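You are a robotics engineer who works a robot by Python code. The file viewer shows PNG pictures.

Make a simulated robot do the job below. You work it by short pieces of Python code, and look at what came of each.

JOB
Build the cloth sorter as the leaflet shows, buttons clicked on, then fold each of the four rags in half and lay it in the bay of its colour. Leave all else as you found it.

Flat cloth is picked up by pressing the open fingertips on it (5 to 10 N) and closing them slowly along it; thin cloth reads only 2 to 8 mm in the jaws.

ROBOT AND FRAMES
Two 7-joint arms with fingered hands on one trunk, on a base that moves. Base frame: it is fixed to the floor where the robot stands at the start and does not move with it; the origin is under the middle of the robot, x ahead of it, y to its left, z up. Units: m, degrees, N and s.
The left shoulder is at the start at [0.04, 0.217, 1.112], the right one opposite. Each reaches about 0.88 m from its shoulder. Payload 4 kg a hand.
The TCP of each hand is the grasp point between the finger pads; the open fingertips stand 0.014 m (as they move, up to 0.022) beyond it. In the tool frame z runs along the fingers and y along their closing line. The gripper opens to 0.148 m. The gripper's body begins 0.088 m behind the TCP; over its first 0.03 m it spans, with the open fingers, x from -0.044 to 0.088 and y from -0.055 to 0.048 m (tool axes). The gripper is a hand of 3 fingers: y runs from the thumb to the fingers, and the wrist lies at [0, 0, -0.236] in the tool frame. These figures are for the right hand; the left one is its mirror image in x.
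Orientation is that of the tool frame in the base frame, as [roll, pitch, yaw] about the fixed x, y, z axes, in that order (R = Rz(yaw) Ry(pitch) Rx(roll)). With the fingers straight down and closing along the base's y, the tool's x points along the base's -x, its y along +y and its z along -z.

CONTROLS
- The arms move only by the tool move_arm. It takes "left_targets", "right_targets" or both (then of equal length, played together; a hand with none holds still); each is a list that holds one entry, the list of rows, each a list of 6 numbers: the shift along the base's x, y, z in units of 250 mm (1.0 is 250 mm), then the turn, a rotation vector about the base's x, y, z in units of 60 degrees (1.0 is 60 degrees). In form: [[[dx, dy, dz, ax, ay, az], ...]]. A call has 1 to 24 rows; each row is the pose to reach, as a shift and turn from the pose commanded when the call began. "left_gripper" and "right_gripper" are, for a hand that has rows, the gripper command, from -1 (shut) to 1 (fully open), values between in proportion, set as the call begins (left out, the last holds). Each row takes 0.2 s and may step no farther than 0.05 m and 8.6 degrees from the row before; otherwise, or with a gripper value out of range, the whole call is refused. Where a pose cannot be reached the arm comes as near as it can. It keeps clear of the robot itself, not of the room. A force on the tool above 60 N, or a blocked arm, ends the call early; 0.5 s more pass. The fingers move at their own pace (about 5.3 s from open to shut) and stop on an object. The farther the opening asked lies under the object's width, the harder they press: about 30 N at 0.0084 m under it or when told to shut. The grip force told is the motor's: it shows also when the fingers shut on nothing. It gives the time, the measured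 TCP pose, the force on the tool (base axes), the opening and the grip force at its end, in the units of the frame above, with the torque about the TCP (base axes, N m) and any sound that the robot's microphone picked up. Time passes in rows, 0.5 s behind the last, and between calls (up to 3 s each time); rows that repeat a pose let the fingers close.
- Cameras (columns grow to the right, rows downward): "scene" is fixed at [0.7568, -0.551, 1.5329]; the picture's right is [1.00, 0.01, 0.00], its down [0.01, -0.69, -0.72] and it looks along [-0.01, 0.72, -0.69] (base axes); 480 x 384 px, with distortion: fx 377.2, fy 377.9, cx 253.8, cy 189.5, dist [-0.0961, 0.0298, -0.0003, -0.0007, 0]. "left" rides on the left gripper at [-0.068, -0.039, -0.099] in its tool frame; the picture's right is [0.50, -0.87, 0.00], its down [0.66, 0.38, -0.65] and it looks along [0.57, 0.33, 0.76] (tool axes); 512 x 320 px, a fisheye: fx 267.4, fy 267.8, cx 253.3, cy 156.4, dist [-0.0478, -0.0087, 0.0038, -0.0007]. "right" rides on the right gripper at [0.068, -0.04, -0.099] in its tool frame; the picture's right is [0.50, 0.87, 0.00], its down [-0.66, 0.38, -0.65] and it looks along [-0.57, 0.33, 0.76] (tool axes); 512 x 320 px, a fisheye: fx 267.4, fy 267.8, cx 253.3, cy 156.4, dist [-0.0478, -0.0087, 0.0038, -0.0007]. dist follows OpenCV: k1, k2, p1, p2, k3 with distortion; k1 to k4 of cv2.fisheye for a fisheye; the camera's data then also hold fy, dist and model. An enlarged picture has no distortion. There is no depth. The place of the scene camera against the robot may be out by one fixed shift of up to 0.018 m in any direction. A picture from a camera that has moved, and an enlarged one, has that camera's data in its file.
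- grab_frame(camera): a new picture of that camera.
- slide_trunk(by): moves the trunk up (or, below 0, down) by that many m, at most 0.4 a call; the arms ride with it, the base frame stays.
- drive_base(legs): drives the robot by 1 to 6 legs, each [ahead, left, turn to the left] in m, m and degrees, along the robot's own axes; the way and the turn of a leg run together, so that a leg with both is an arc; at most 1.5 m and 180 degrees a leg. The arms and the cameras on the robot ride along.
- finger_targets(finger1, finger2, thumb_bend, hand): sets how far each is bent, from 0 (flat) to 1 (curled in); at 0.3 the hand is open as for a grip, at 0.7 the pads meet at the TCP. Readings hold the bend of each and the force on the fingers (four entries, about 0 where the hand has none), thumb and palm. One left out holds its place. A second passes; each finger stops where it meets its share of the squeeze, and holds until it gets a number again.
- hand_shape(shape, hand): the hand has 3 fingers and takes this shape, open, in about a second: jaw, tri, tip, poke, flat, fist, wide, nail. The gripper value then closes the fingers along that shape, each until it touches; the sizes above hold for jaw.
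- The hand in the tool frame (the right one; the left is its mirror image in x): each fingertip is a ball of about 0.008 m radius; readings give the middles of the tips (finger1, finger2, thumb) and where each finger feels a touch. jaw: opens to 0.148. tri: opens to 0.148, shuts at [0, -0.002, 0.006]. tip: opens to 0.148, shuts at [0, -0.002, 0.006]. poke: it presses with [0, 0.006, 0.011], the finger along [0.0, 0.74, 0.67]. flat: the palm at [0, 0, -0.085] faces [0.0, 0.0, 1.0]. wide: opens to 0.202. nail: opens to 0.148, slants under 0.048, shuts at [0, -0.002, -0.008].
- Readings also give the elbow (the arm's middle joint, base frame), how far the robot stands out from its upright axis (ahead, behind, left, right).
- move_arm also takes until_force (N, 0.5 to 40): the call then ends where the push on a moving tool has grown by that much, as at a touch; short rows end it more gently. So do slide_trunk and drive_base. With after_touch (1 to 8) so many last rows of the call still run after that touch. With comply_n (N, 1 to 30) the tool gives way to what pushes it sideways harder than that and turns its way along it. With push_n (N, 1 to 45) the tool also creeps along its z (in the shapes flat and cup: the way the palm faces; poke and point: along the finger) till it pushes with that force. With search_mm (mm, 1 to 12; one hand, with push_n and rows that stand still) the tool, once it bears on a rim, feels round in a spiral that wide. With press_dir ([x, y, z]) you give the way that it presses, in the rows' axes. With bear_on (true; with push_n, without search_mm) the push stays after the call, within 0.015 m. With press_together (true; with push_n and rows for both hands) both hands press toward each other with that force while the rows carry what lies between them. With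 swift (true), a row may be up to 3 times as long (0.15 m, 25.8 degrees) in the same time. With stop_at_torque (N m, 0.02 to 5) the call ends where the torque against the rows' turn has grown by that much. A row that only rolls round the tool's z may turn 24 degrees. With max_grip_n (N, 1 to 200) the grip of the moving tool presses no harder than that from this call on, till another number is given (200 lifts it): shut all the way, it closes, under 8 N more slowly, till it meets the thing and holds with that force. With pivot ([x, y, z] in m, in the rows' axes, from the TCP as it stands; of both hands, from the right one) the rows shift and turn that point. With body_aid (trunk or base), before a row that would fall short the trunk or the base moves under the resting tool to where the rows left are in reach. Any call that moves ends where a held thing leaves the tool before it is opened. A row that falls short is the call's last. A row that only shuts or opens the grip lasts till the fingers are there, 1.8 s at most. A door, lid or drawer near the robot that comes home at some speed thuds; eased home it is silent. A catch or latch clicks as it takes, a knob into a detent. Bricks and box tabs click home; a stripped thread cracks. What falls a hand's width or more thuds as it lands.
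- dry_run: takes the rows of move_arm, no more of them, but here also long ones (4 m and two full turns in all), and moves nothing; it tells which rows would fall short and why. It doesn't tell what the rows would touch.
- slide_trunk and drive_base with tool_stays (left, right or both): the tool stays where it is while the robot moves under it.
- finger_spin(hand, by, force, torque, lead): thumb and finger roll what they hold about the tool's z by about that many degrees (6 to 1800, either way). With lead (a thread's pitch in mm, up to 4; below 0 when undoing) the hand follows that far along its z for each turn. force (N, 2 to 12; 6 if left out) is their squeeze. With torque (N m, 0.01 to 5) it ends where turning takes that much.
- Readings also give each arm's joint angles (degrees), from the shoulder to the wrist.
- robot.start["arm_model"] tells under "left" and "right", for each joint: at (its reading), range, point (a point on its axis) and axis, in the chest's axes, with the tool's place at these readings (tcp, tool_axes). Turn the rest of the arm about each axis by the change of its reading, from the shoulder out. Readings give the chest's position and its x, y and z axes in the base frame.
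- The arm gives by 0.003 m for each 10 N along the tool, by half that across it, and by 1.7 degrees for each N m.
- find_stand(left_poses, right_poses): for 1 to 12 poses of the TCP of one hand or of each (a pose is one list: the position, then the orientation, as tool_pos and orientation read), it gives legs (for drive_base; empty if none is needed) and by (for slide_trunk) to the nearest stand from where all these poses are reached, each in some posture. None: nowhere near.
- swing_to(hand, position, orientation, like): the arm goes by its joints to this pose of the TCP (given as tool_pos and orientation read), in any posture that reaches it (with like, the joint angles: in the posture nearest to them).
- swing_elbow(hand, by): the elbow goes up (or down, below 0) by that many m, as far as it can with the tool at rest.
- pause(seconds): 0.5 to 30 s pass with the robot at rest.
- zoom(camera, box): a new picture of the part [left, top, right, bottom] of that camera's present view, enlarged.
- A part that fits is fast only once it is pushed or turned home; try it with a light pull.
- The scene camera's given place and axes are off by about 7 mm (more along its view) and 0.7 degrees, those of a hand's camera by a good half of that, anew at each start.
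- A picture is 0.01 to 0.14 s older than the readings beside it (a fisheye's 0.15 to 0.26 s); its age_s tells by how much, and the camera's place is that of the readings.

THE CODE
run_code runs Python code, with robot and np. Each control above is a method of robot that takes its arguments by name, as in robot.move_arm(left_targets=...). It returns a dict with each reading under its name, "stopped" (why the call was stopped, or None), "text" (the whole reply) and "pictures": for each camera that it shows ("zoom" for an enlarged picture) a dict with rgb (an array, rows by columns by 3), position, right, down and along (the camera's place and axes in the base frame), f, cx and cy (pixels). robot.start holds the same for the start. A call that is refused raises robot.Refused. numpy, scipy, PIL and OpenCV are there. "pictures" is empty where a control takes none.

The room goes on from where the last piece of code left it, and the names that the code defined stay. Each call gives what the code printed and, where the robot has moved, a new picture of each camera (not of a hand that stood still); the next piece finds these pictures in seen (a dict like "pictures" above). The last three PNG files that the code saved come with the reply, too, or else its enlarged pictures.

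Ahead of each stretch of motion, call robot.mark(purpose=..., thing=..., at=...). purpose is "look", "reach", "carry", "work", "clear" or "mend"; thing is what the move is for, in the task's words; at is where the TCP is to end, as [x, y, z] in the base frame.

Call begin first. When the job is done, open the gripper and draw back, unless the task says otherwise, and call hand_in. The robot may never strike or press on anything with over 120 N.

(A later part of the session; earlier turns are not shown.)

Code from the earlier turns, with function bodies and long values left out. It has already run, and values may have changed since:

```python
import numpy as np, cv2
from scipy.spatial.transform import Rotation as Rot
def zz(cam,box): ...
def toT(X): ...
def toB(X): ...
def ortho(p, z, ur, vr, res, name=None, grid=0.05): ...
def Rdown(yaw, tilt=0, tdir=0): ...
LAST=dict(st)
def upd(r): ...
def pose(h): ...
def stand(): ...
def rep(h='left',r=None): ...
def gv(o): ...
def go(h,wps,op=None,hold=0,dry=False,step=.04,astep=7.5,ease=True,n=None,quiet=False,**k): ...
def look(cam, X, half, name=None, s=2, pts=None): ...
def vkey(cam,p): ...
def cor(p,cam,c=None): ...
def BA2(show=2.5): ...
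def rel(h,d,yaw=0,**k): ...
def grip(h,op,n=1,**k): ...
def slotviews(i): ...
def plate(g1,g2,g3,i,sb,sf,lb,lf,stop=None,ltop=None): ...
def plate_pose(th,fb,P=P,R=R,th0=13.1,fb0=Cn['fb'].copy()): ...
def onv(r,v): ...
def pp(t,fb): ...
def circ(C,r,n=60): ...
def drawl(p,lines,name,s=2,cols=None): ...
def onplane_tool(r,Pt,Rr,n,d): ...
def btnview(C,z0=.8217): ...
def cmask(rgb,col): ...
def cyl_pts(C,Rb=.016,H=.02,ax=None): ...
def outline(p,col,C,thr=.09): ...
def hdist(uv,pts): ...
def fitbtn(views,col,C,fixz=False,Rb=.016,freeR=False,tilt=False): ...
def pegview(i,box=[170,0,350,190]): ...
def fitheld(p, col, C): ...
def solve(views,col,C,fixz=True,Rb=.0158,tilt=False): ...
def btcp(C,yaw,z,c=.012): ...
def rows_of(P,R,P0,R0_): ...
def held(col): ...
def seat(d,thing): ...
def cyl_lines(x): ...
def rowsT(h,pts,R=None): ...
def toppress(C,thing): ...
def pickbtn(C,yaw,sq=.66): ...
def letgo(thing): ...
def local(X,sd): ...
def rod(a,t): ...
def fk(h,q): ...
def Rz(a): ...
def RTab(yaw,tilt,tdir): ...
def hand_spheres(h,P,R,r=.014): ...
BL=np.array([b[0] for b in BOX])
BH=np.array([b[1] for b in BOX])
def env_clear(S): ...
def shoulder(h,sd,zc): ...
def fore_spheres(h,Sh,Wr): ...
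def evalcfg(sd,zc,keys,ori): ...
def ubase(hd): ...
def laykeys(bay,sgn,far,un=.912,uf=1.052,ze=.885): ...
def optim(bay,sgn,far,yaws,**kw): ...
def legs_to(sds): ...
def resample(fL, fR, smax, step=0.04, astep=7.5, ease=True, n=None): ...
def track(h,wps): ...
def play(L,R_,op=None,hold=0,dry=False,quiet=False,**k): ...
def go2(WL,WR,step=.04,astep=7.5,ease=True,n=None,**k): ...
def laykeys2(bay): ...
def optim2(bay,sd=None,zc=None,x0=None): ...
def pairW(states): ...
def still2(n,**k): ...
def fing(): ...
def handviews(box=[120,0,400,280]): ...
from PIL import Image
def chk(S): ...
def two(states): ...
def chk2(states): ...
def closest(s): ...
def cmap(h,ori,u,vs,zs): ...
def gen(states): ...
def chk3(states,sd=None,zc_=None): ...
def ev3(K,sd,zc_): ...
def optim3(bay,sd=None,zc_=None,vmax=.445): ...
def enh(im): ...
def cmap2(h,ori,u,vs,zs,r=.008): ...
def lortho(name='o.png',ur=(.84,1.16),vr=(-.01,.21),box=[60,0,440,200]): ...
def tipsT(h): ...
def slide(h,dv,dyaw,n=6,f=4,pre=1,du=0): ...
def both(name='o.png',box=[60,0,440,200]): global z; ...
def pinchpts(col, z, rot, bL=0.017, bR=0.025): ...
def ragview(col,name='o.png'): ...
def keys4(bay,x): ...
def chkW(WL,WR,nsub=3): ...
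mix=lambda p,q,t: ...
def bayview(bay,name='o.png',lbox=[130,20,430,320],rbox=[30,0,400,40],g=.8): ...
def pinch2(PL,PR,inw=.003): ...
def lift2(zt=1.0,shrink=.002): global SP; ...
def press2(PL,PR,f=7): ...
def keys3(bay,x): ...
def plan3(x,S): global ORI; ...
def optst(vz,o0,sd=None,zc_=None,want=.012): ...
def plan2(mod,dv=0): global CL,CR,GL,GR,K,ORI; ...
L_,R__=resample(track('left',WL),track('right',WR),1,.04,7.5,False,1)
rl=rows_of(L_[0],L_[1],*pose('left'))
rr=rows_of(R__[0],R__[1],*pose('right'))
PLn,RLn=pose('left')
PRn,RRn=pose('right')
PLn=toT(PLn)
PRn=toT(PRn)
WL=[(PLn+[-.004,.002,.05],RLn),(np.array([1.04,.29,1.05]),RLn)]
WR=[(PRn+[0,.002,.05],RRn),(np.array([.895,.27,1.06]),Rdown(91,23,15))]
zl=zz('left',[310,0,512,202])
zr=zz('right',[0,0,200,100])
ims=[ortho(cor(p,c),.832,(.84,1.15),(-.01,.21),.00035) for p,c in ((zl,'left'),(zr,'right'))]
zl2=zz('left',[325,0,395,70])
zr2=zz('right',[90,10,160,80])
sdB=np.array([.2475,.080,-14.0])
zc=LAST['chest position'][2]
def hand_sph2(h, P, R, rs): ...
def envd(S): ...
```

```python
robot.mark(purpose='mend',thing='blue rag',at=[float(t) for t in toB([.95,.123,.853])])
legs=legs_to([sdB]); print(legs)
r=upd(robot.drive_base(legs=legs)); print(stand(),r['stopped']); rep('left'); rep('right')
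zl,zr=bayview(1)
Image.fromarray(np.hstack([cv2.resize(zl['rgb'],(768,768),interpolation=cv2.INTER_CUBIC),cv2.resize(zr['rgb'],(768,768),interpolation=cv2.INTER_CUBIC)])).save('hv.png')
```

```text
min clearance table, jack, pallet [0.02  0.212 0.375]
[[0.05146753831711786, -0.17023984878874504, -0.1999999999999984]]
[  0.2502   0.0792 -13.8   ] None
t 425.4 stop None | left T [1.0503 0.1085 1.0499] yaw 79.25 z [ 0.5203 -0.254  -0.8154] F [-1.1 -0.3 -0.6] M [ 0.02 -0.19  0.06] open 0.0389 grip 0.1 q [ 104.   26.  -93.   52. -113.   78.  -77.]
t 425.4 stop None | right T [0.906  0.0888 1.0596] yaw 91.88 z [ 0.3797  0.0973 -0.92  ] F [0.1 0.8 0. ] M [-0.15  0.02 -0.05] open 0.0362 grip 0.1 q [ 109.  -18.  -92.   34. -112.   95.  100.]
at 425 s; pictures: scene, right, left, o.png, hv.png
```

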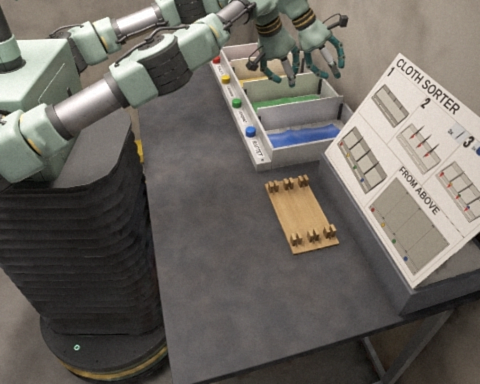

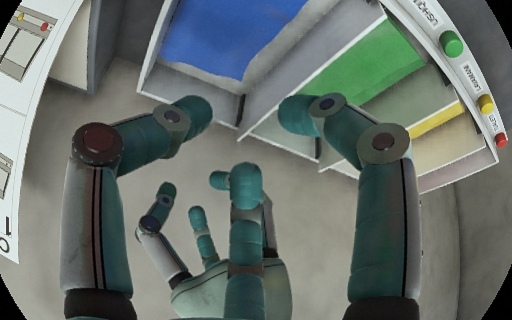

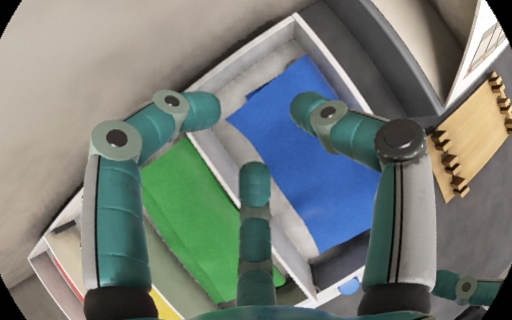

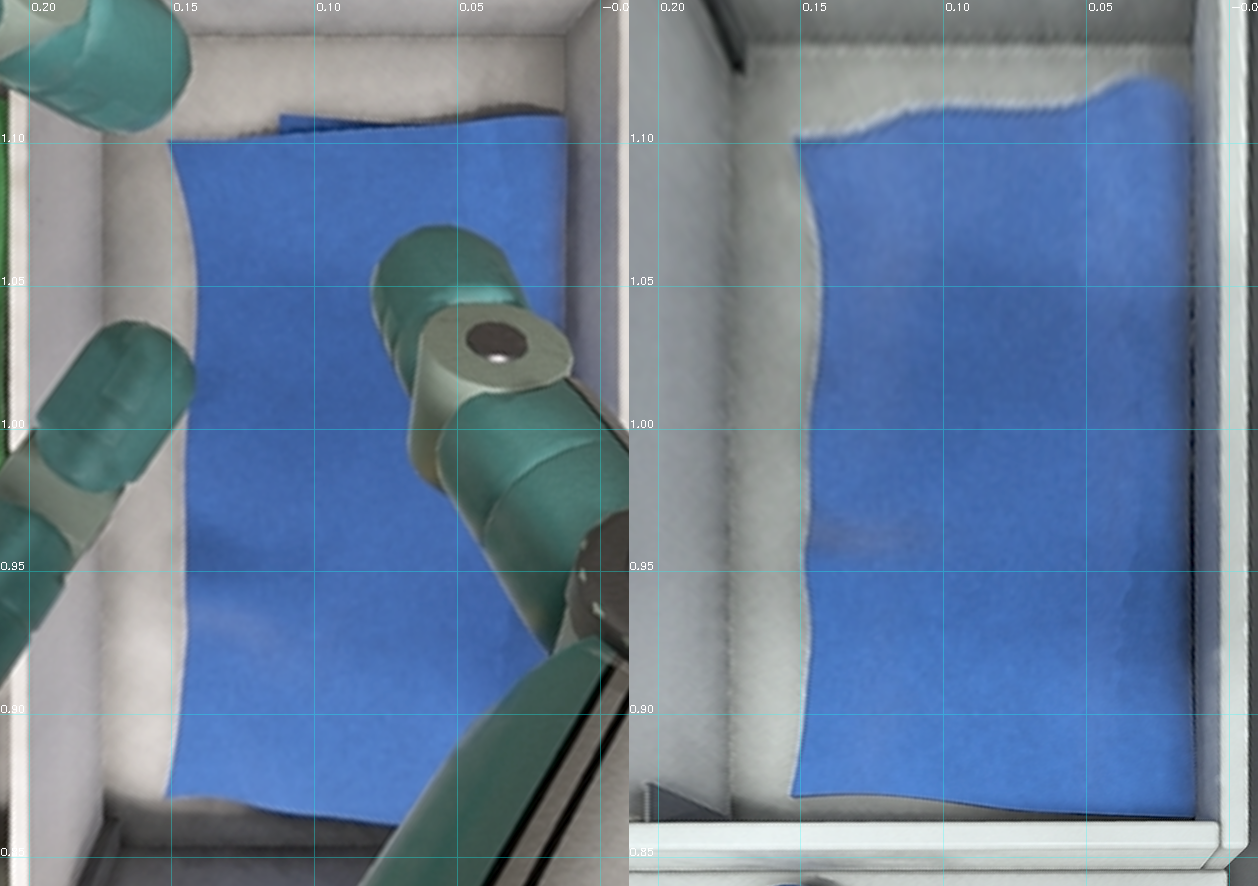

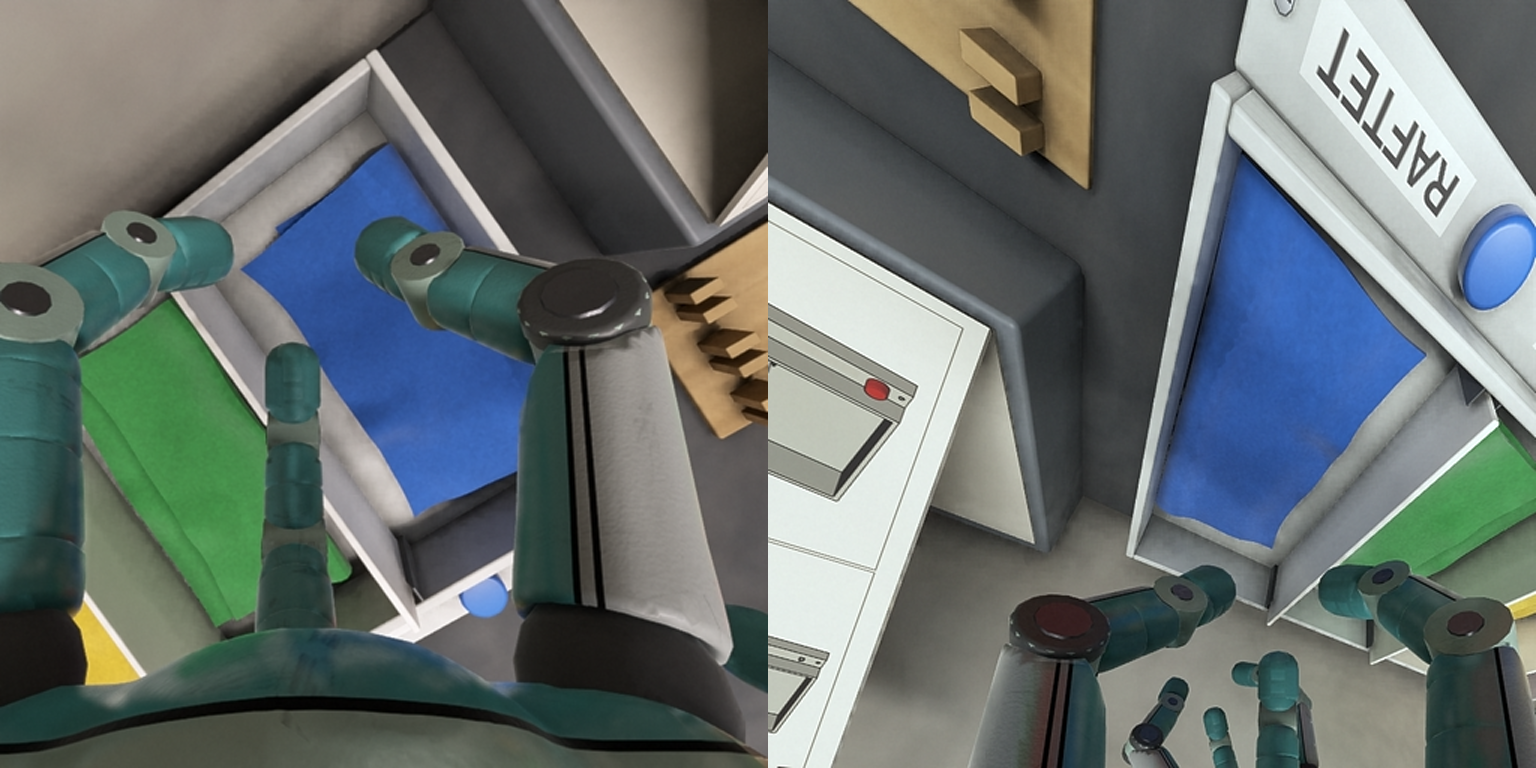

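```python
zl=zz('left',[130,0,430,320]); zr=zz('right',[130,0,400,130])
ims=[ortho(cor(p,c),.913,(.83,1.16),(.15,.21),.0003) for p,c in ((zl,'left'),(zr,'right'))]+[ortho(cor(p,c),.89,(.83,1.16),(-.02,.04),.0003) for p,c in ((zl,'left'),(zr,'right'))]+[ortho(cor(p,c),.825,(.83,1.16),(.13,.19),.0003) for p,c in ((zl,'left'),(zr,'right'))]
Image.fromarray(np.hstack(ims)).save('o.png')
```

```text
at 425 s; pictures: o.png
```

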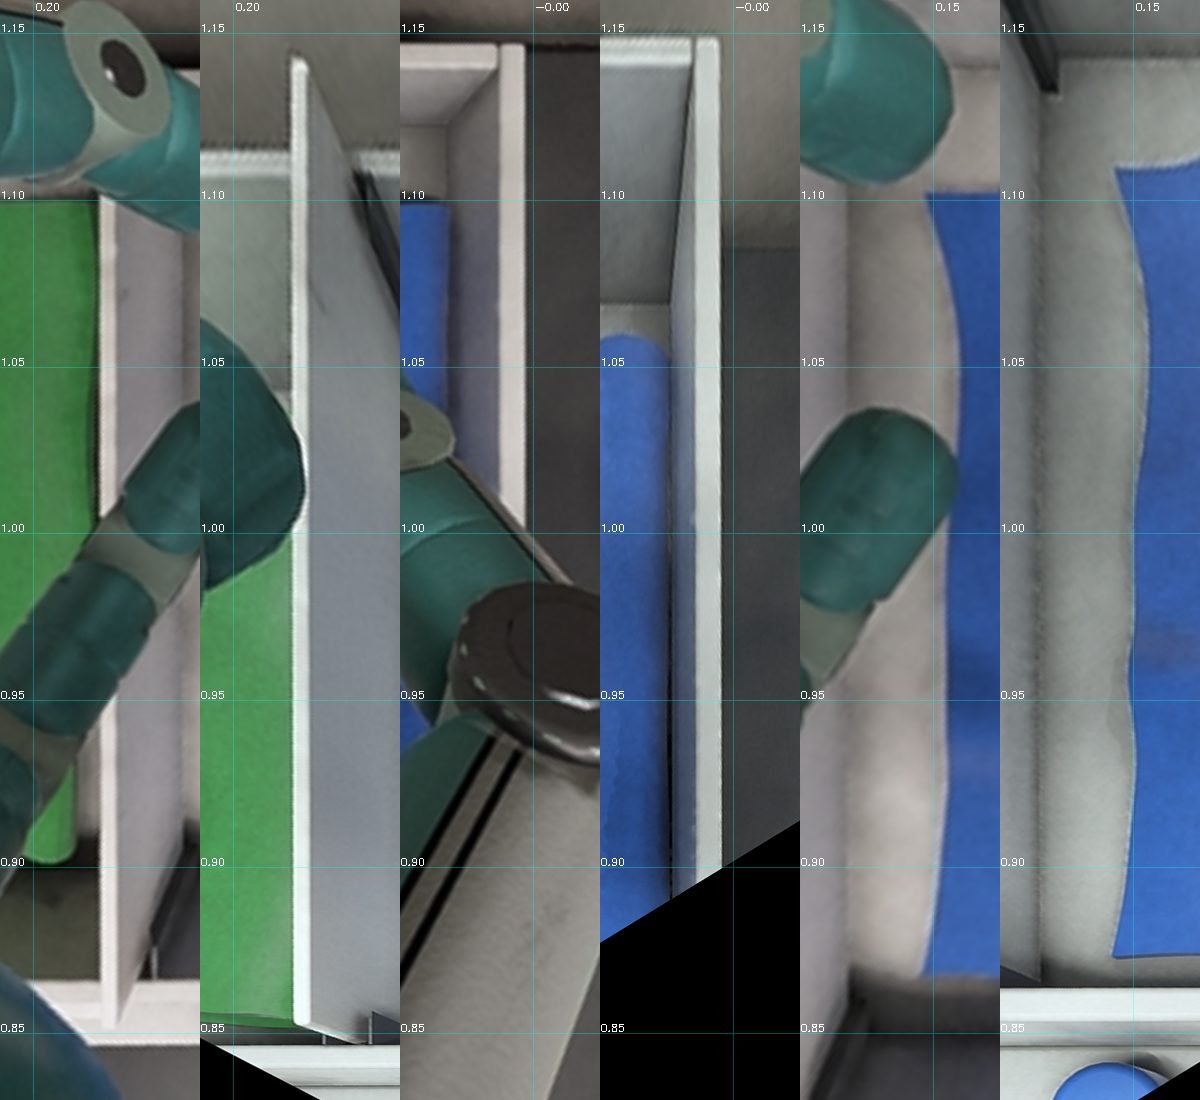

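```python
DV=-.004; BL0,BH0=BL.copy(),BH.copy(); BL=BL0+[0,DV,0]; BH=BH0+[0,DV,0]
PB=np.array([.950,.119,.857]); RB=Rdown(196,1.8,240)
WL=[(np.array([1.02,.13,1.05]),Rdown(115,24,-25)),(np.array([.975,.125,1.01]),Rdown(165,8,-25)),(PB+[0,-.003,.09],RB),(PB,RB)]
WR=[(np.array([.82,.03,1.08]),Rdown(91,36,18)),(np.array([.76,-.015,1.095]),Rdown(90,50,20)),(np.array([.745,-.025,1.10]),Rdown(90,57,20)),(np.array([.74,-.025,1.10]),Rdown(90,60,20))]
chkW(WL,WR); r=go2(WL,WR,dry=True,step=.035)
# fine check along the path
fL,fR=track('left',WL),track('right',WR); s=np.linspace(0,4,21); (P1,R1),(P2,R2)=fL(s),fR(s)
chkW([(toT(p),q) for p,q in zip(P1,R1.as_matrix())],[(toT(p),q) for p,q in zip(P2,R2.as_matrix())])
```

```text
[[0.622 0.495 0.125 0.125 0.173]
 [0.635 0.384 0.158 0.088 0.204]
 [0.637 0.346 0.155 0.048 0.215]
 [0.632 0.332 0.159 0.009 0.217]]
20 rows: ['every row is in reach']
[[0.612 0.637 0.024 0.127 0.15 ]
 [0.613 0.606 0.045 0.127 0.158]
 [0.615 0.576 0.068 0.126 0.16 ]
 [0.617 0.548 0.089 0.125 0.163]
 [0.619 0.521 0.109 0.125 0.168]
 [0.622 0.495 0.125 0.125 0.173]
 [0.625 0.47  0.135 0.125 0.179]
 [0.626 0.444 0.146 0.117 0.186]
 [0.628 0.421 0.152 0.108 0.193]
 [0.631 0.4   0.156 0.098 0.2  ]
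 [0.635 0.384 0.158 0.088 0.204]
 [0.634 0.375 0.159 0.08  0.207]
 [0.632 0.366 0.16  0.071 0.21 ]
 [0.632 0.359 0.16  0.063 0.212]
 [0.634 0.352 0.158 0.055 0.214]
 [0.637 0.346 0.155 0.048 0.215]
 [0.635 0.343 0.155 0.038 0.216]
 [0.634 0.34  0.156 0.03  0.216]
 [0.633 0.337 0.157 0.021 0.217]
 [0.633 0.334 0.158 0.012 0.217]
 [0.632 0.332 0.159 0.009 0.217]]
at 425 s; pictures: scene
```

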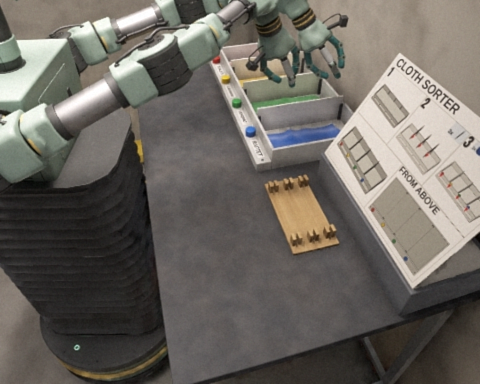

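```python
robot.mark(purpose='mend',thing='blue rag',at=[float(t) for t in toB(PB)])
r=go2(WL,WR,step=.033,left_gripper=gv(.026),right_gripper=gv(.08))
if not r['stopped']:
    r=upd(robot.finger_targets(thumb_bend=.43,hand='left')); rep('left'); print(tipsT('left').round(4))
a_=zz('left',[100,0,440,320]); Image.fromarray(cv2.resize(a_['rgb'],None,fx=2,fy=2,interpolation=cv2.INTER_CUBIC)).save('hv.png')
look('scene',[.97,.12,.88],45,'s.png')
```

```text
t 430.8 stop None | left T [0.9499 0.12   0.8575] yaw -164.03 z [-0.0144 -0.0259 -0.9996] F [ 0.5 -0.1  0.5] M [0.01 0.08 0.01] open 0.0254 grip 0.1 q [  91.   17.  -98.   40. -114.  103.   20.]
t 430.8 stop None | right T [ 0.7398 -0.0238  1.0997] yaw 99.59 z [ 0.8149  0.2952 -0.4988] F [-0.2 -0.1 -0.6] M [ 0.01 -0.11  0.02] open 0.0794 grip 0.1 q [ 106.   30.  -84.  132. -154.   86.  163.]
t 431.8 stop None | left T [0.9498 0.1194 0.857 ] yaw -164.03 z [-0.0144 -0.0259 -0.9996] F [ 0.5 -0.3  0.2] M [0.03 0.1  0.02] open 0.0549 grip 0.1 q [  91.   17.  -98.   40. -114.  103.   20.]
[[0.935  0.1339 0.8504]
 [0.9446 0.0996 0.8517]
 [1.0045 0.1347 0.8499]]
at 432 s; pictures: scene, right, left, hv.png, s.png
```

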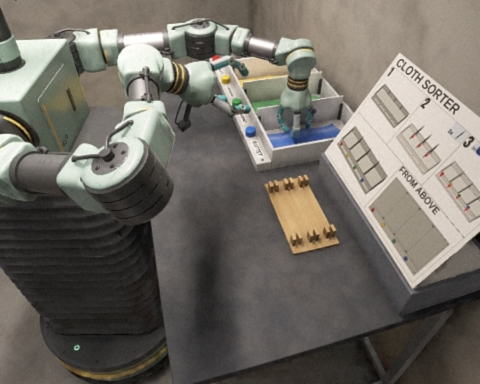

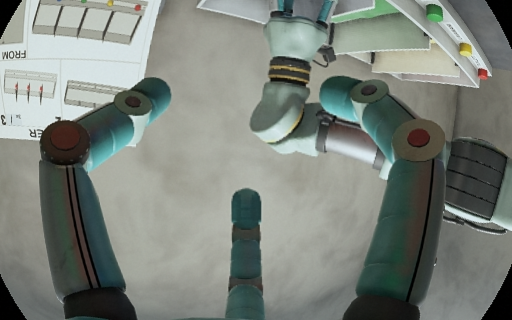

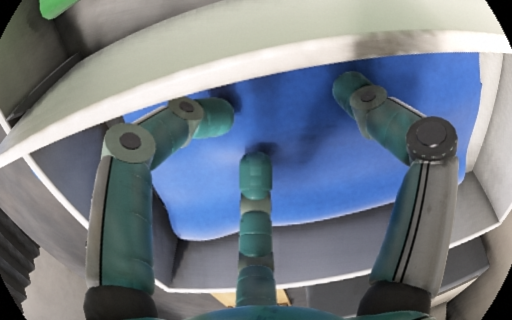

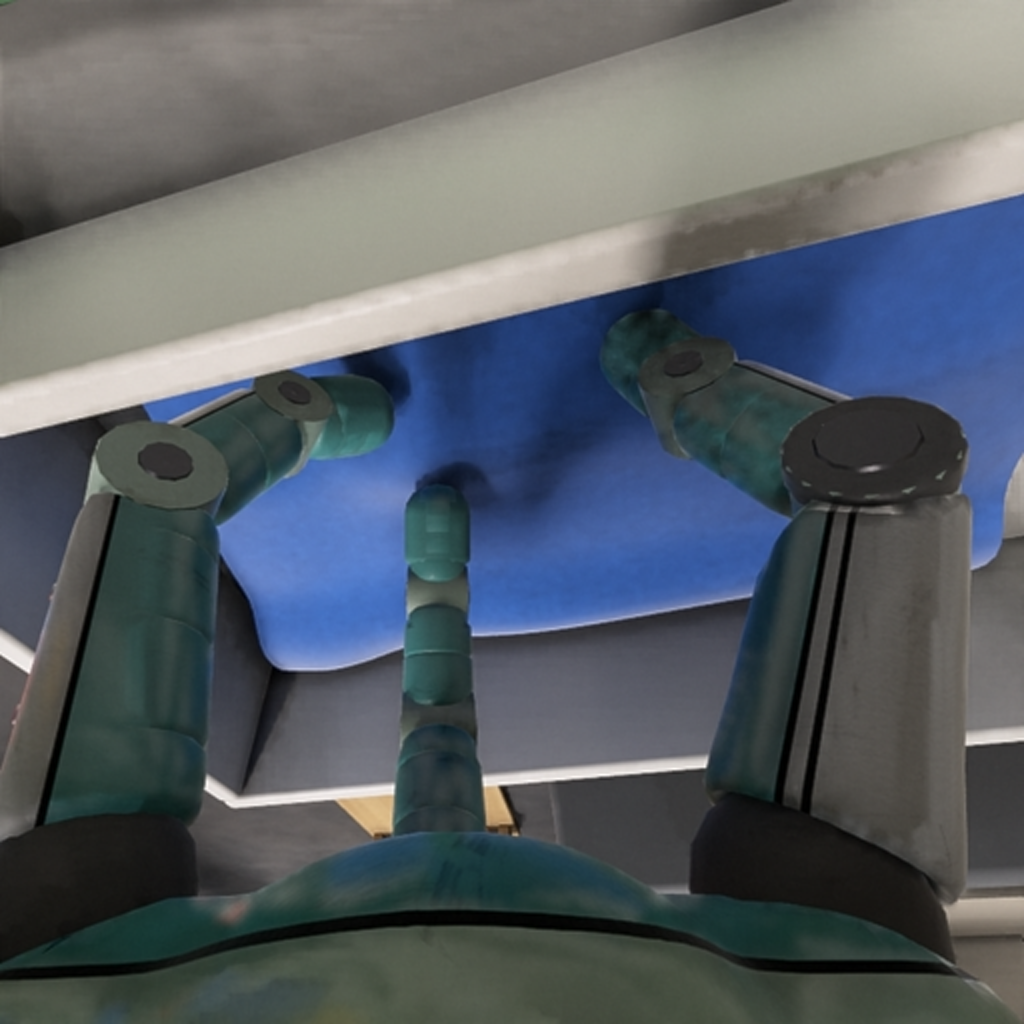

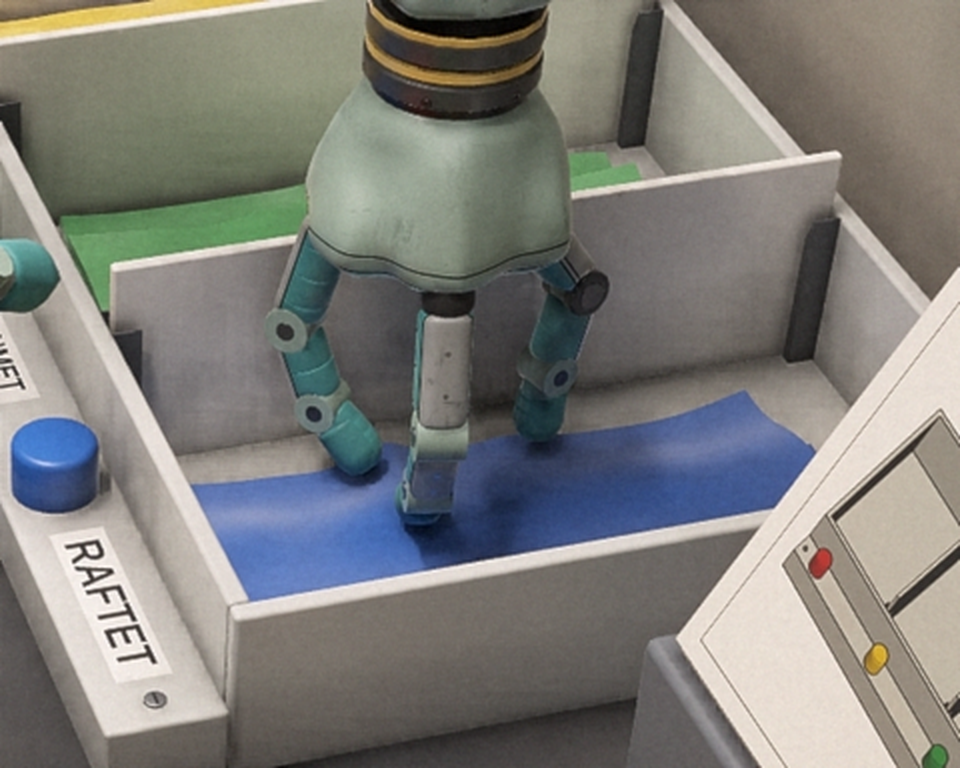

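```python
robot.mark(purpose='mend',thing='blue rag',at=[float(t) for t in toB(np.r_[PB[:2],.841])])
zs=(.853,.850,.847,.847,.847,.847)
r=upd(robot.move_arm(left_targets=[rowsT('left',[np.r_[PB[:2],z_] for z_ in zs])],push_n=7,press_dir=[0,0,-1])); rep('left',r)
r=upd(robot.move_arm(left_targets=[[[0]*6]*3],push_n=9,press_dir=[0,0,-1])); rep('left',r); print(tipsT('left').round(4))
look('scene',[.97,.12,.86],35,'s.png')
```

```text
t 433.3 stop None | left T [0.9498 0.1184 0.8449] yaw -164.03 z [-0.0112 -0.0304 -0.9995] F [-0.5 -0.6  7.6] M [-0.08  0.02  0.03] open 0.0556 grip 0.0 q [  90.   17.  -97.   39. -114.  102.   20.]
t 434.0 stop None | left T [0.9496 0.1184 0.8449] yaw -164.13 z [-0.0113 -0.0304 -0.9995] F [ 0.5 -0.7  8.4] M [-0.08  0.04  0.02] open 0.0556 grip 0.1 q [  90.   17.  -97.   39. -114.  102.   21.]
[[0.9349 0.1329 0.8382]
 [0.9453 0.0987 0.8404]
 [1.0051 0.1338 0.8379]]
at 434 s; pictures: scene, left, s.png
```

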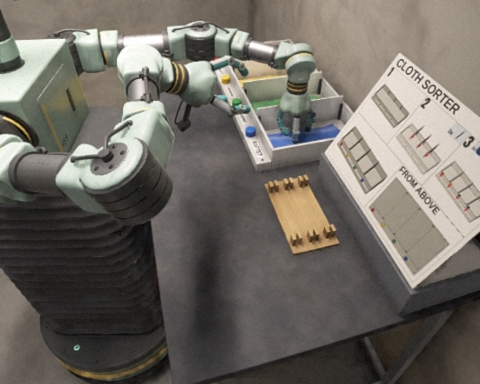

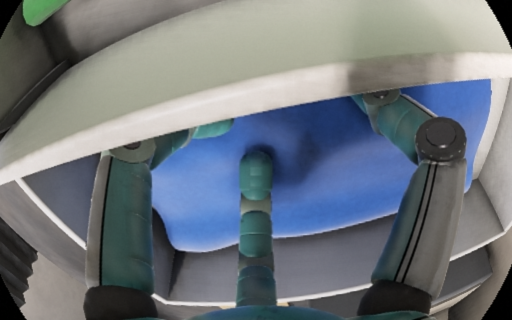

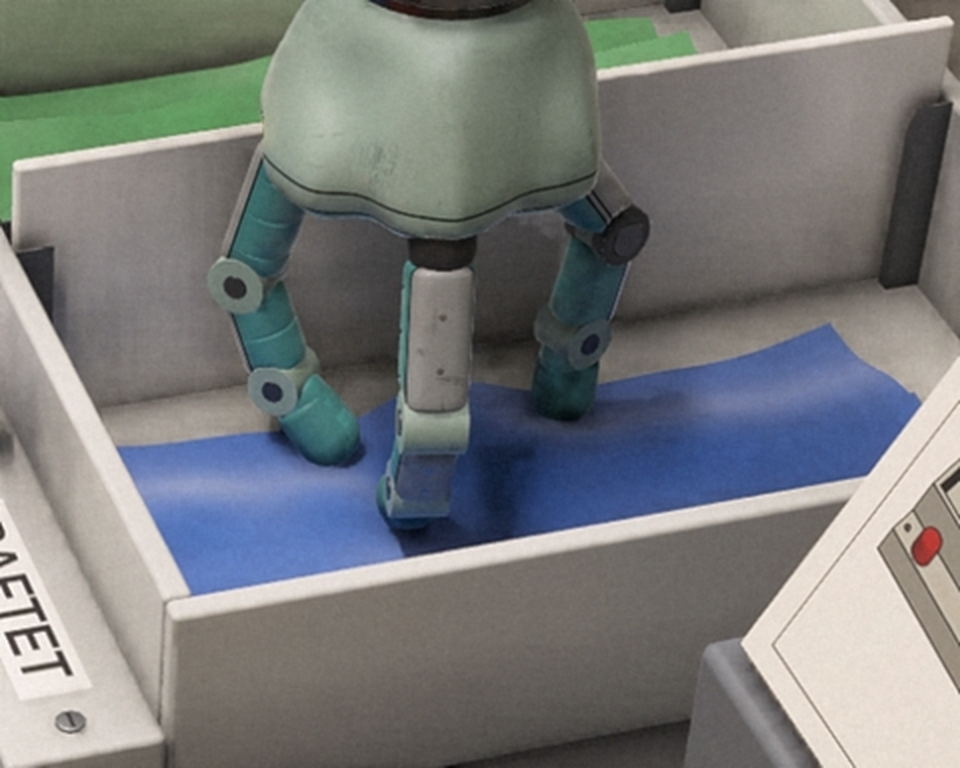

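```python
RB2=Rdown(196,3.6,252)
P0,R0_=pose('left'); rv=np.degrees(Rot.from_matrix(RB2@R0_.T).as_rotvec())/60
r=upd(robot.move_arm(left_targets=[[[0,0,0]+list(rv*t) for t in (.5,1,1,1)]],push_n=9,press_dir=[0,0,-1])); rep('left',r); print(tipsT('left').round(4))
r=upd(robot.finger_targets(thumb_bend=.61,hand='left')); rep('left',r); print(LAST['left_bend'],tipsT('left').round(4))
look('scene',[.97,.12,.86],35,'s.png')
```

```text
t 435.2 stop None | left T [0.9499 0.1188 0.8448] yaw -164.09 z [-0.0163 -0.0573 -0.9982] F [0.4 0.2 9.1] M [ 0.05 -0.    0.04] open 0.0556 grip 0.1 q [  89.   17.  -96.   39. -114.  101.   20.]
[[0.9351 0.133  0.8378]
 [0.9456 0.0989 0.8409]
 [1.0053 0.134  0.8371]]
t 436.2 stop None | left T [0.9504 0.1187 0.8449] yaw -164.09 z [-0.0163 -0.0573 -0.9982] F [ 1.4 -0.2  8.5] M [-0.01  0.03  0.  ] open 0.0254 grip 0.0 q [  89.   17.  -96.   39. -114.  101.   20.]
[0.63, 0.64, 0.61] [[0.9356 0.133  0.8379]
 [0.9461 0.0988 0.841 ]
 [0.9752 0.1256 0.8378]]
at 436 s; pictures: scene, left, s.png
```

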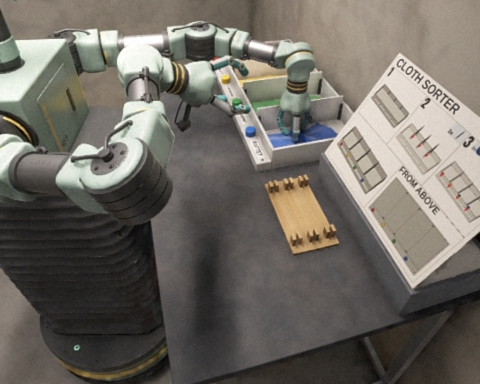

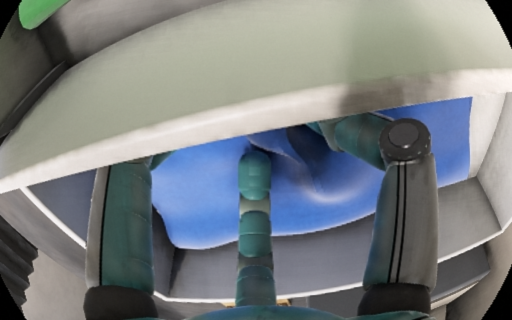

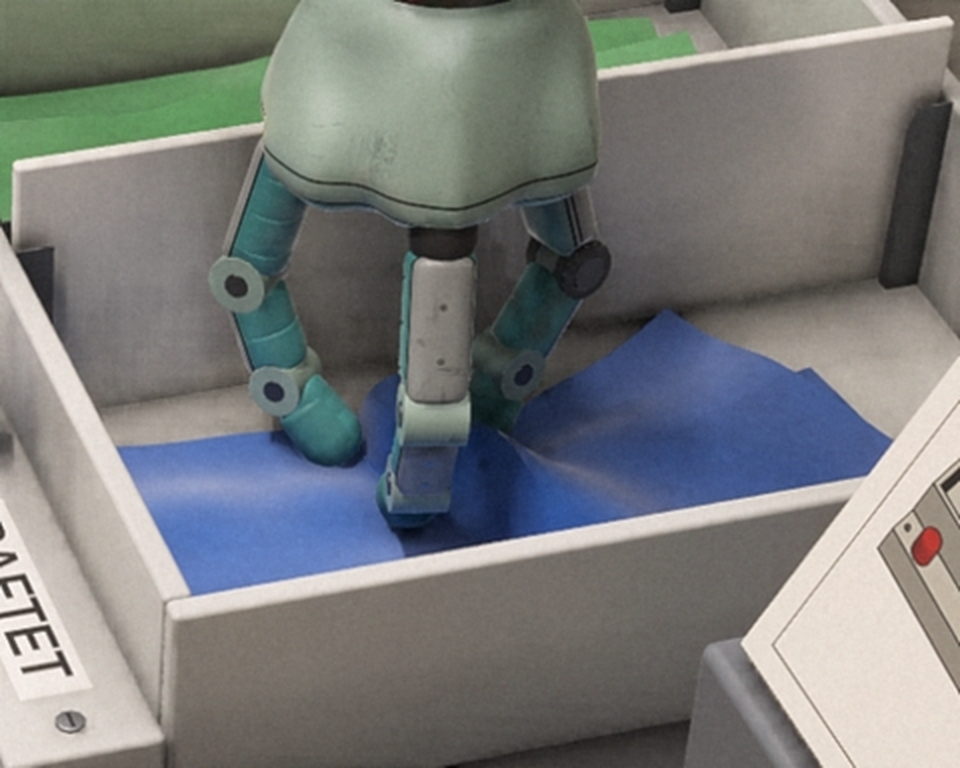

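```python
r=upd(robot.finger_targets(finger1=.73,thumb_bend=.72,hand='left')); rep('left',r); print(LAST['left_bend'],LAST['left_finger forces'],tipsT('left').round(4)); print(LAST['left_fingertips'])
print([l for l in r['text'].split('\n') if 'touch' in l or 'feel' in l])
look('scene',[.96,.12,.85],25,'s.png')
```

```text
t 437.0 stop None | left T [0.9506 0.1194 0.8454] yaw -164.20 z [-0.018  -0.0577 -0.9982] F [1.7 0.4 9.2] M [-0.04  0.07 -0.03] open 0.0065 grip 0.0 q [  89.   17.  -96.   39. -113.  101.   20.]
[0.69, 0.63, 0.69] [0.1, 0.0, 0.1, 0.0, 0.0, 0.0] [[0.941  0.1239 0.8401]
 [0.9449 0.0978 0.8408]
 [0.9616 0.1209 0.8377]]
[[-0.0072, 0.0079, 0.0052], [0.0189, 0.0112, 0.0059], [0.0012, -0.0112, 0.0074]]
[]
at 437 s; pictures: scene, left, s.png
```

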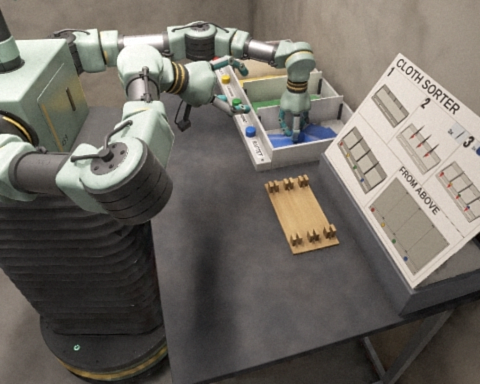

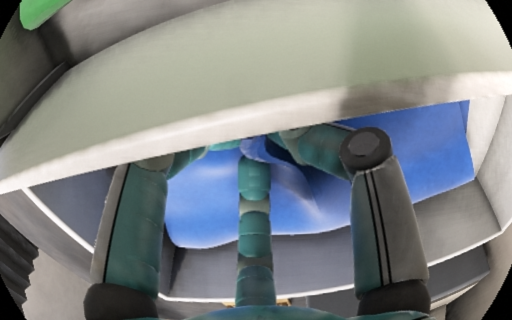

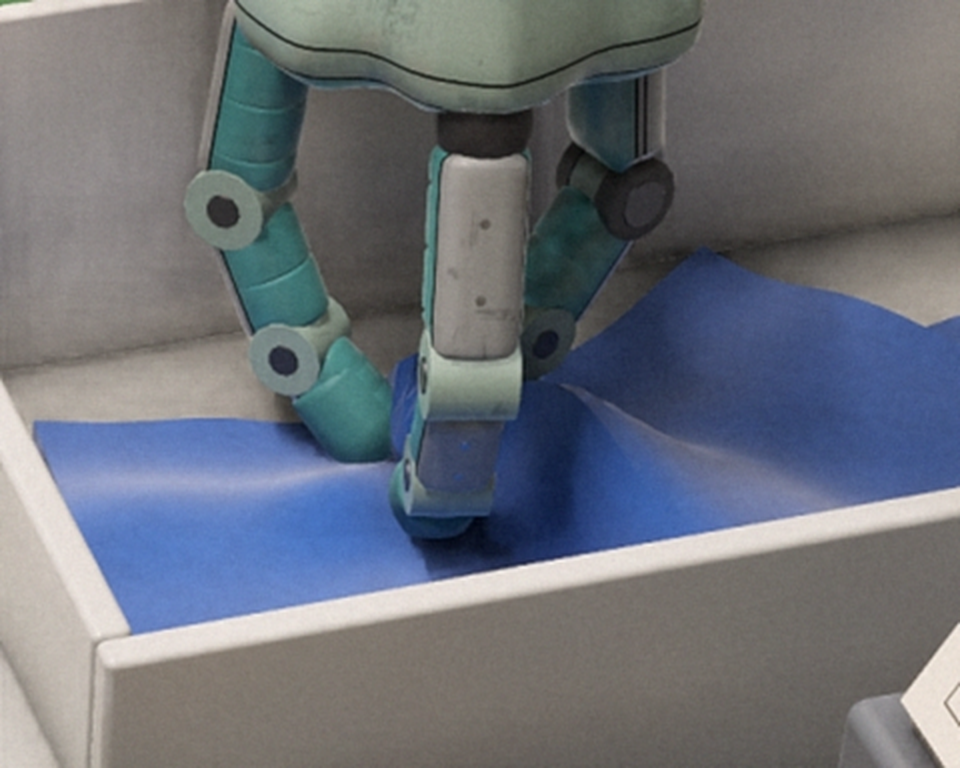

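```python
r=robot.grab_frame(camera='left'); print(r['text'][:1500]); print(r.keys())
```

```text
taken
dict_keys(['stopped', 'text', 'taken', 'pictures'])
at 437 s; pictures: none, as the robot has not moved
```

```python
r=upd(robot.finger_targets(finger1=.78,thumb_bend=.76,hand='left')); rep('left',r); print(LAST['left_bend'],LAST['left_finger forces'],tipsT('left').round(4)); print(LAST['left_fingertips'])
print([l for l in r['text'].split('\n') if 'right' not in l])
look('scene',[.96,.12,.85],25,'s.png')
```

```text
t 438.0 stop None | left T [0.9505 0.1195 0.8452] yaw -164.20 z [-0.0192 -0.0599 -0.998 ] F [1.8 1.  9. ] M [-0.1   0.06 -0.03] open 0.005 grip 0.1 q [  89.   17.  -96.   39. -113.  101.   20.]
[0.69, 0.63, 0.69] [0.0, 0.0, 0.0, 0.0, 0.1, 0.1] [[0.9402 0.1232 0.841 ]
 [0.9448 0.098  0.8407]
 [0.9598 0.1214 0.839 ]]
[[-0.0065, 0.0087, 0.0042], [0.0189, 0.0112, 0.0059], [0.0005, -0.0097, 0.0059]]
['time: 438.0', 'left_tool_pos: [0.8767, 0.3861, 0.8452]', 'left_orientation: [178.0, -3.0, -57.5]', 'left_ft_force: [1.4, 1.5, 9.0]', 'left_mean force: [1.49, 1.37, 9.21]', 'left_wrist_torque: [-0.11, 0.03, -0.03]', 'left_opening: 0.005', 'left_finger_force: 0.1', 'left_shape: fingers', 'left_bend: [0.69, 0.63, 0.69]', 'left_finger forces: [0.0, 0.0, 0.0, 0.0, 0.1, 0.1]', 'left_fingertips: [[-0.0065, 0.0087, 0.0042], [0.0189, 0.0112, 0.0059], [0.0005, -0.0097, 0.0059]]', 'left_joint angles: [89.3, 17.3, -96.3, 38.7, -113.3, 101.3, 19.5]', 'left_elbow: [0.601, 0.461, 1.104]', 'trunk travel left (down, up): [-0.282, 0.224]', 'robot x, y, heading: [0.217, 0.1475, 2.9]', 'stands out: [0.72, 0.28, 0.36, 0.44]', 'chest position: [0.2213, 0.1477, 1.1107]', 'chest axes: [[0.999, 0.0446, -0.004], [-0.0446, 0.999, 0.0], [0.004, 0.0002, 1.0]]']
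at 438 s; pictures: scene, s.png
```

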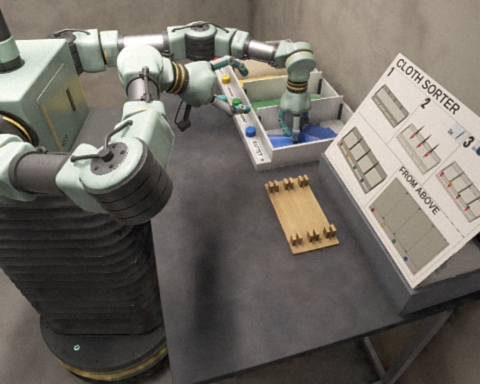

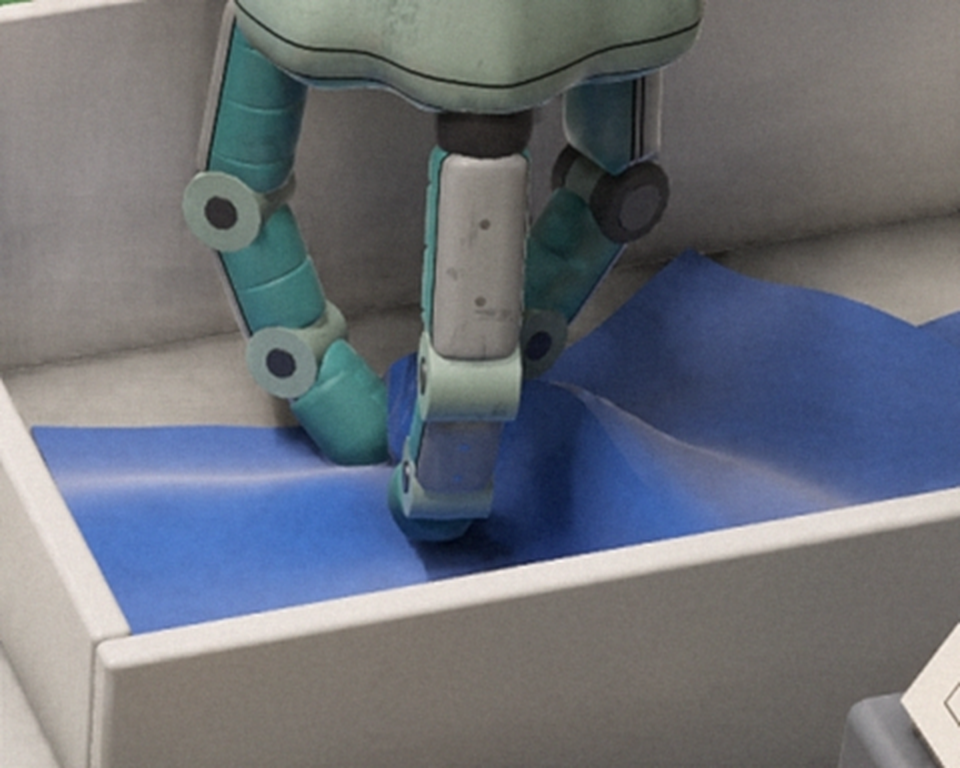

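```python
robot.mark(purpose='mend',thing='blue rag',at=[float(t) for t in toB([.95,.115,.885])])
r=go('left',[([.950,.117,.885],None)],step=.014); print(LAST['left_bend'],LAST['left_fingertips'])
a_=zz('left',[100,0,440,320]); Image.fromarray(cv2.resize(a_['rgb'],None,fx=2,fy=2,interpolation=cv2.INTER_CUBIC)).save('hv.png')
look('scene',[.97,.12,.87],35,'s.png')
```

```text
t 439.7 stop None | left T [0.9491 0.1167 0.88  ] yaw -164.10 z [-0.0239 -0.0558 -0.9982] F [ 0.5 -0.  -0.8] M [-0.01  0.08  0.  ] open 0.0043 grip 0.0 q [  93.   17.  -98.   40. -113.  105.   19.]
[0.69, 0.62, 0.69] [[-0.0065, 0.0087, 0.0042], [0.0202, 0.011, 0.0066], [-0.0002, -0.0088, 0.0055]]
at 440 s; pictures: scene, left, hv.png, s.png
```

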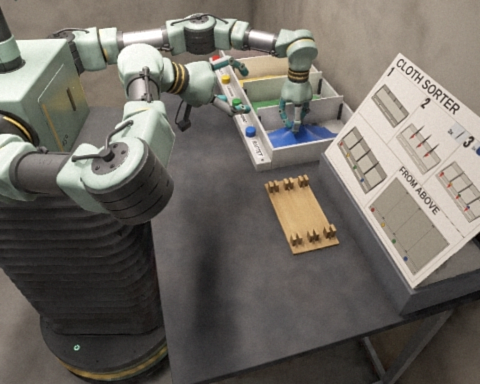

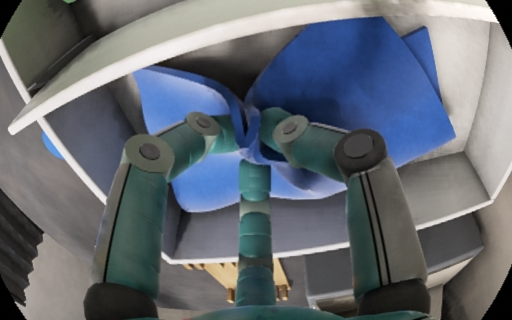

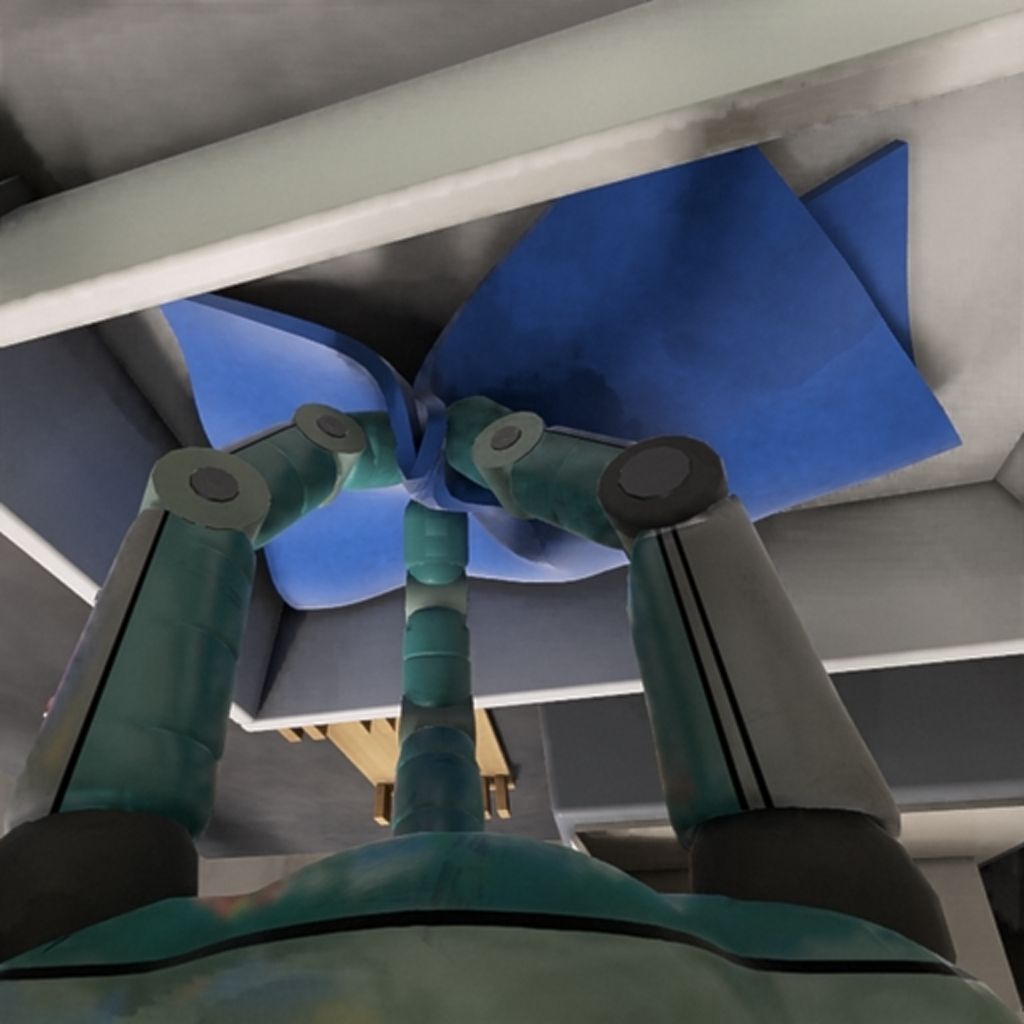

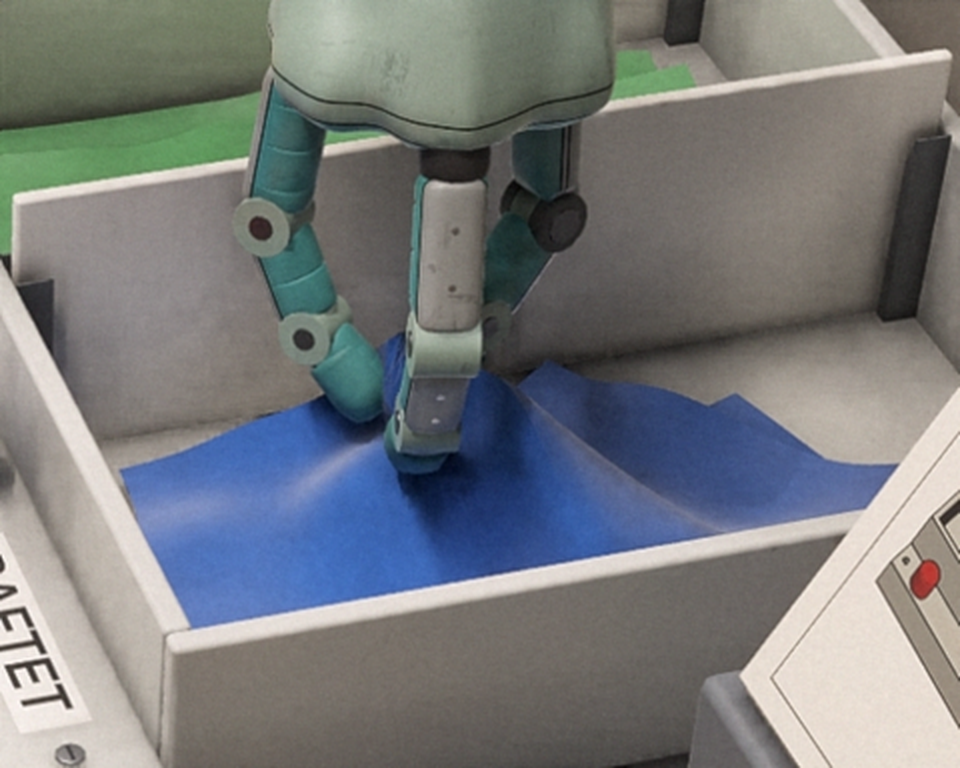

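```python
W=[([.948,.105,.95],Rdown(194,8,10)),([.93,.095,1.06],Rdown(175,18,30)),([.885,.10,1.19],Rdown(140,30,45))]
go('left',W,dry=True,step=.025)
chkW([(np.array(w[0]),w[1]) for w in W],[(toT(pose('right')[0]),pose('right')[1])]*3)
```

```text
15 rows: every row is in reach
left fingertips at the last pose, as now bent (base frame): [[0.815, 0.361, 1.189], [0.805, 0.341, 1.173], [0.829, 0.348, 1.185]]
[[0.608 0.331 0.144 0.057 0.217]
 [0.597 0.331 0.125 0.148 0.217]
 [0.602 0.331 0.12  0.268 0.217]]
at 440 s; pictures: scene
```

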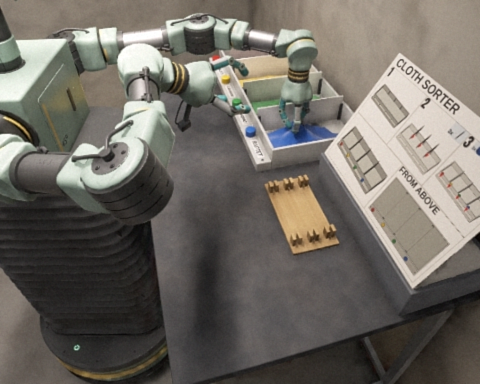

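```python
W=[([.948,.105,.95],Rdown(195,6,10)),([.94,.095,1.06],Rdown(188,16,20)),([.92,.095,1.14],Rdown(170,24,35)),([.885,.10,1.20],Rdown(140,30,45))]
robot.mark(purpose='mend',thing='blue rag',at=[float(t) for t in toB(W[-1][0])])
r=go('left',W,step=.024); print(LAST['left_bend'],LAST['left_fingertips'])
a_=zz('left',[100,0,440,320]); b_=zz('right',[150,0,470,320])
Image.fromarray(np.hstack([cv2.resize(p['rgb'],None,fx=1.5,fy=1.5,interpolation=cv2.INTER_CUBIC) for p in (a_,b_)])).save('hv.png')
zs=look('scene',[.88,.10,1.08],70,'s.png')
```

```text
t 444.5 stop None | left T [0.8853 0.1008 1.1997] yaw 139.55 z [ 0.3547  0.3534 -0.8656] F [ 0.  -0.9 -0.7] M [ 0.14 -0.07  0.05] open 0.0043 grip 0.0 q [ 133.    6. -121.   54. -116.  125.  -35.]
[0.71, 0.62, 0.69] [[-0.0046, 0.0105, 0.003], [0.0215, 0.0102, 0.0068], [0.0003, -0.007, 0.0049]]
at 445 s; pictures: scene, left, hv.png, s.png
```

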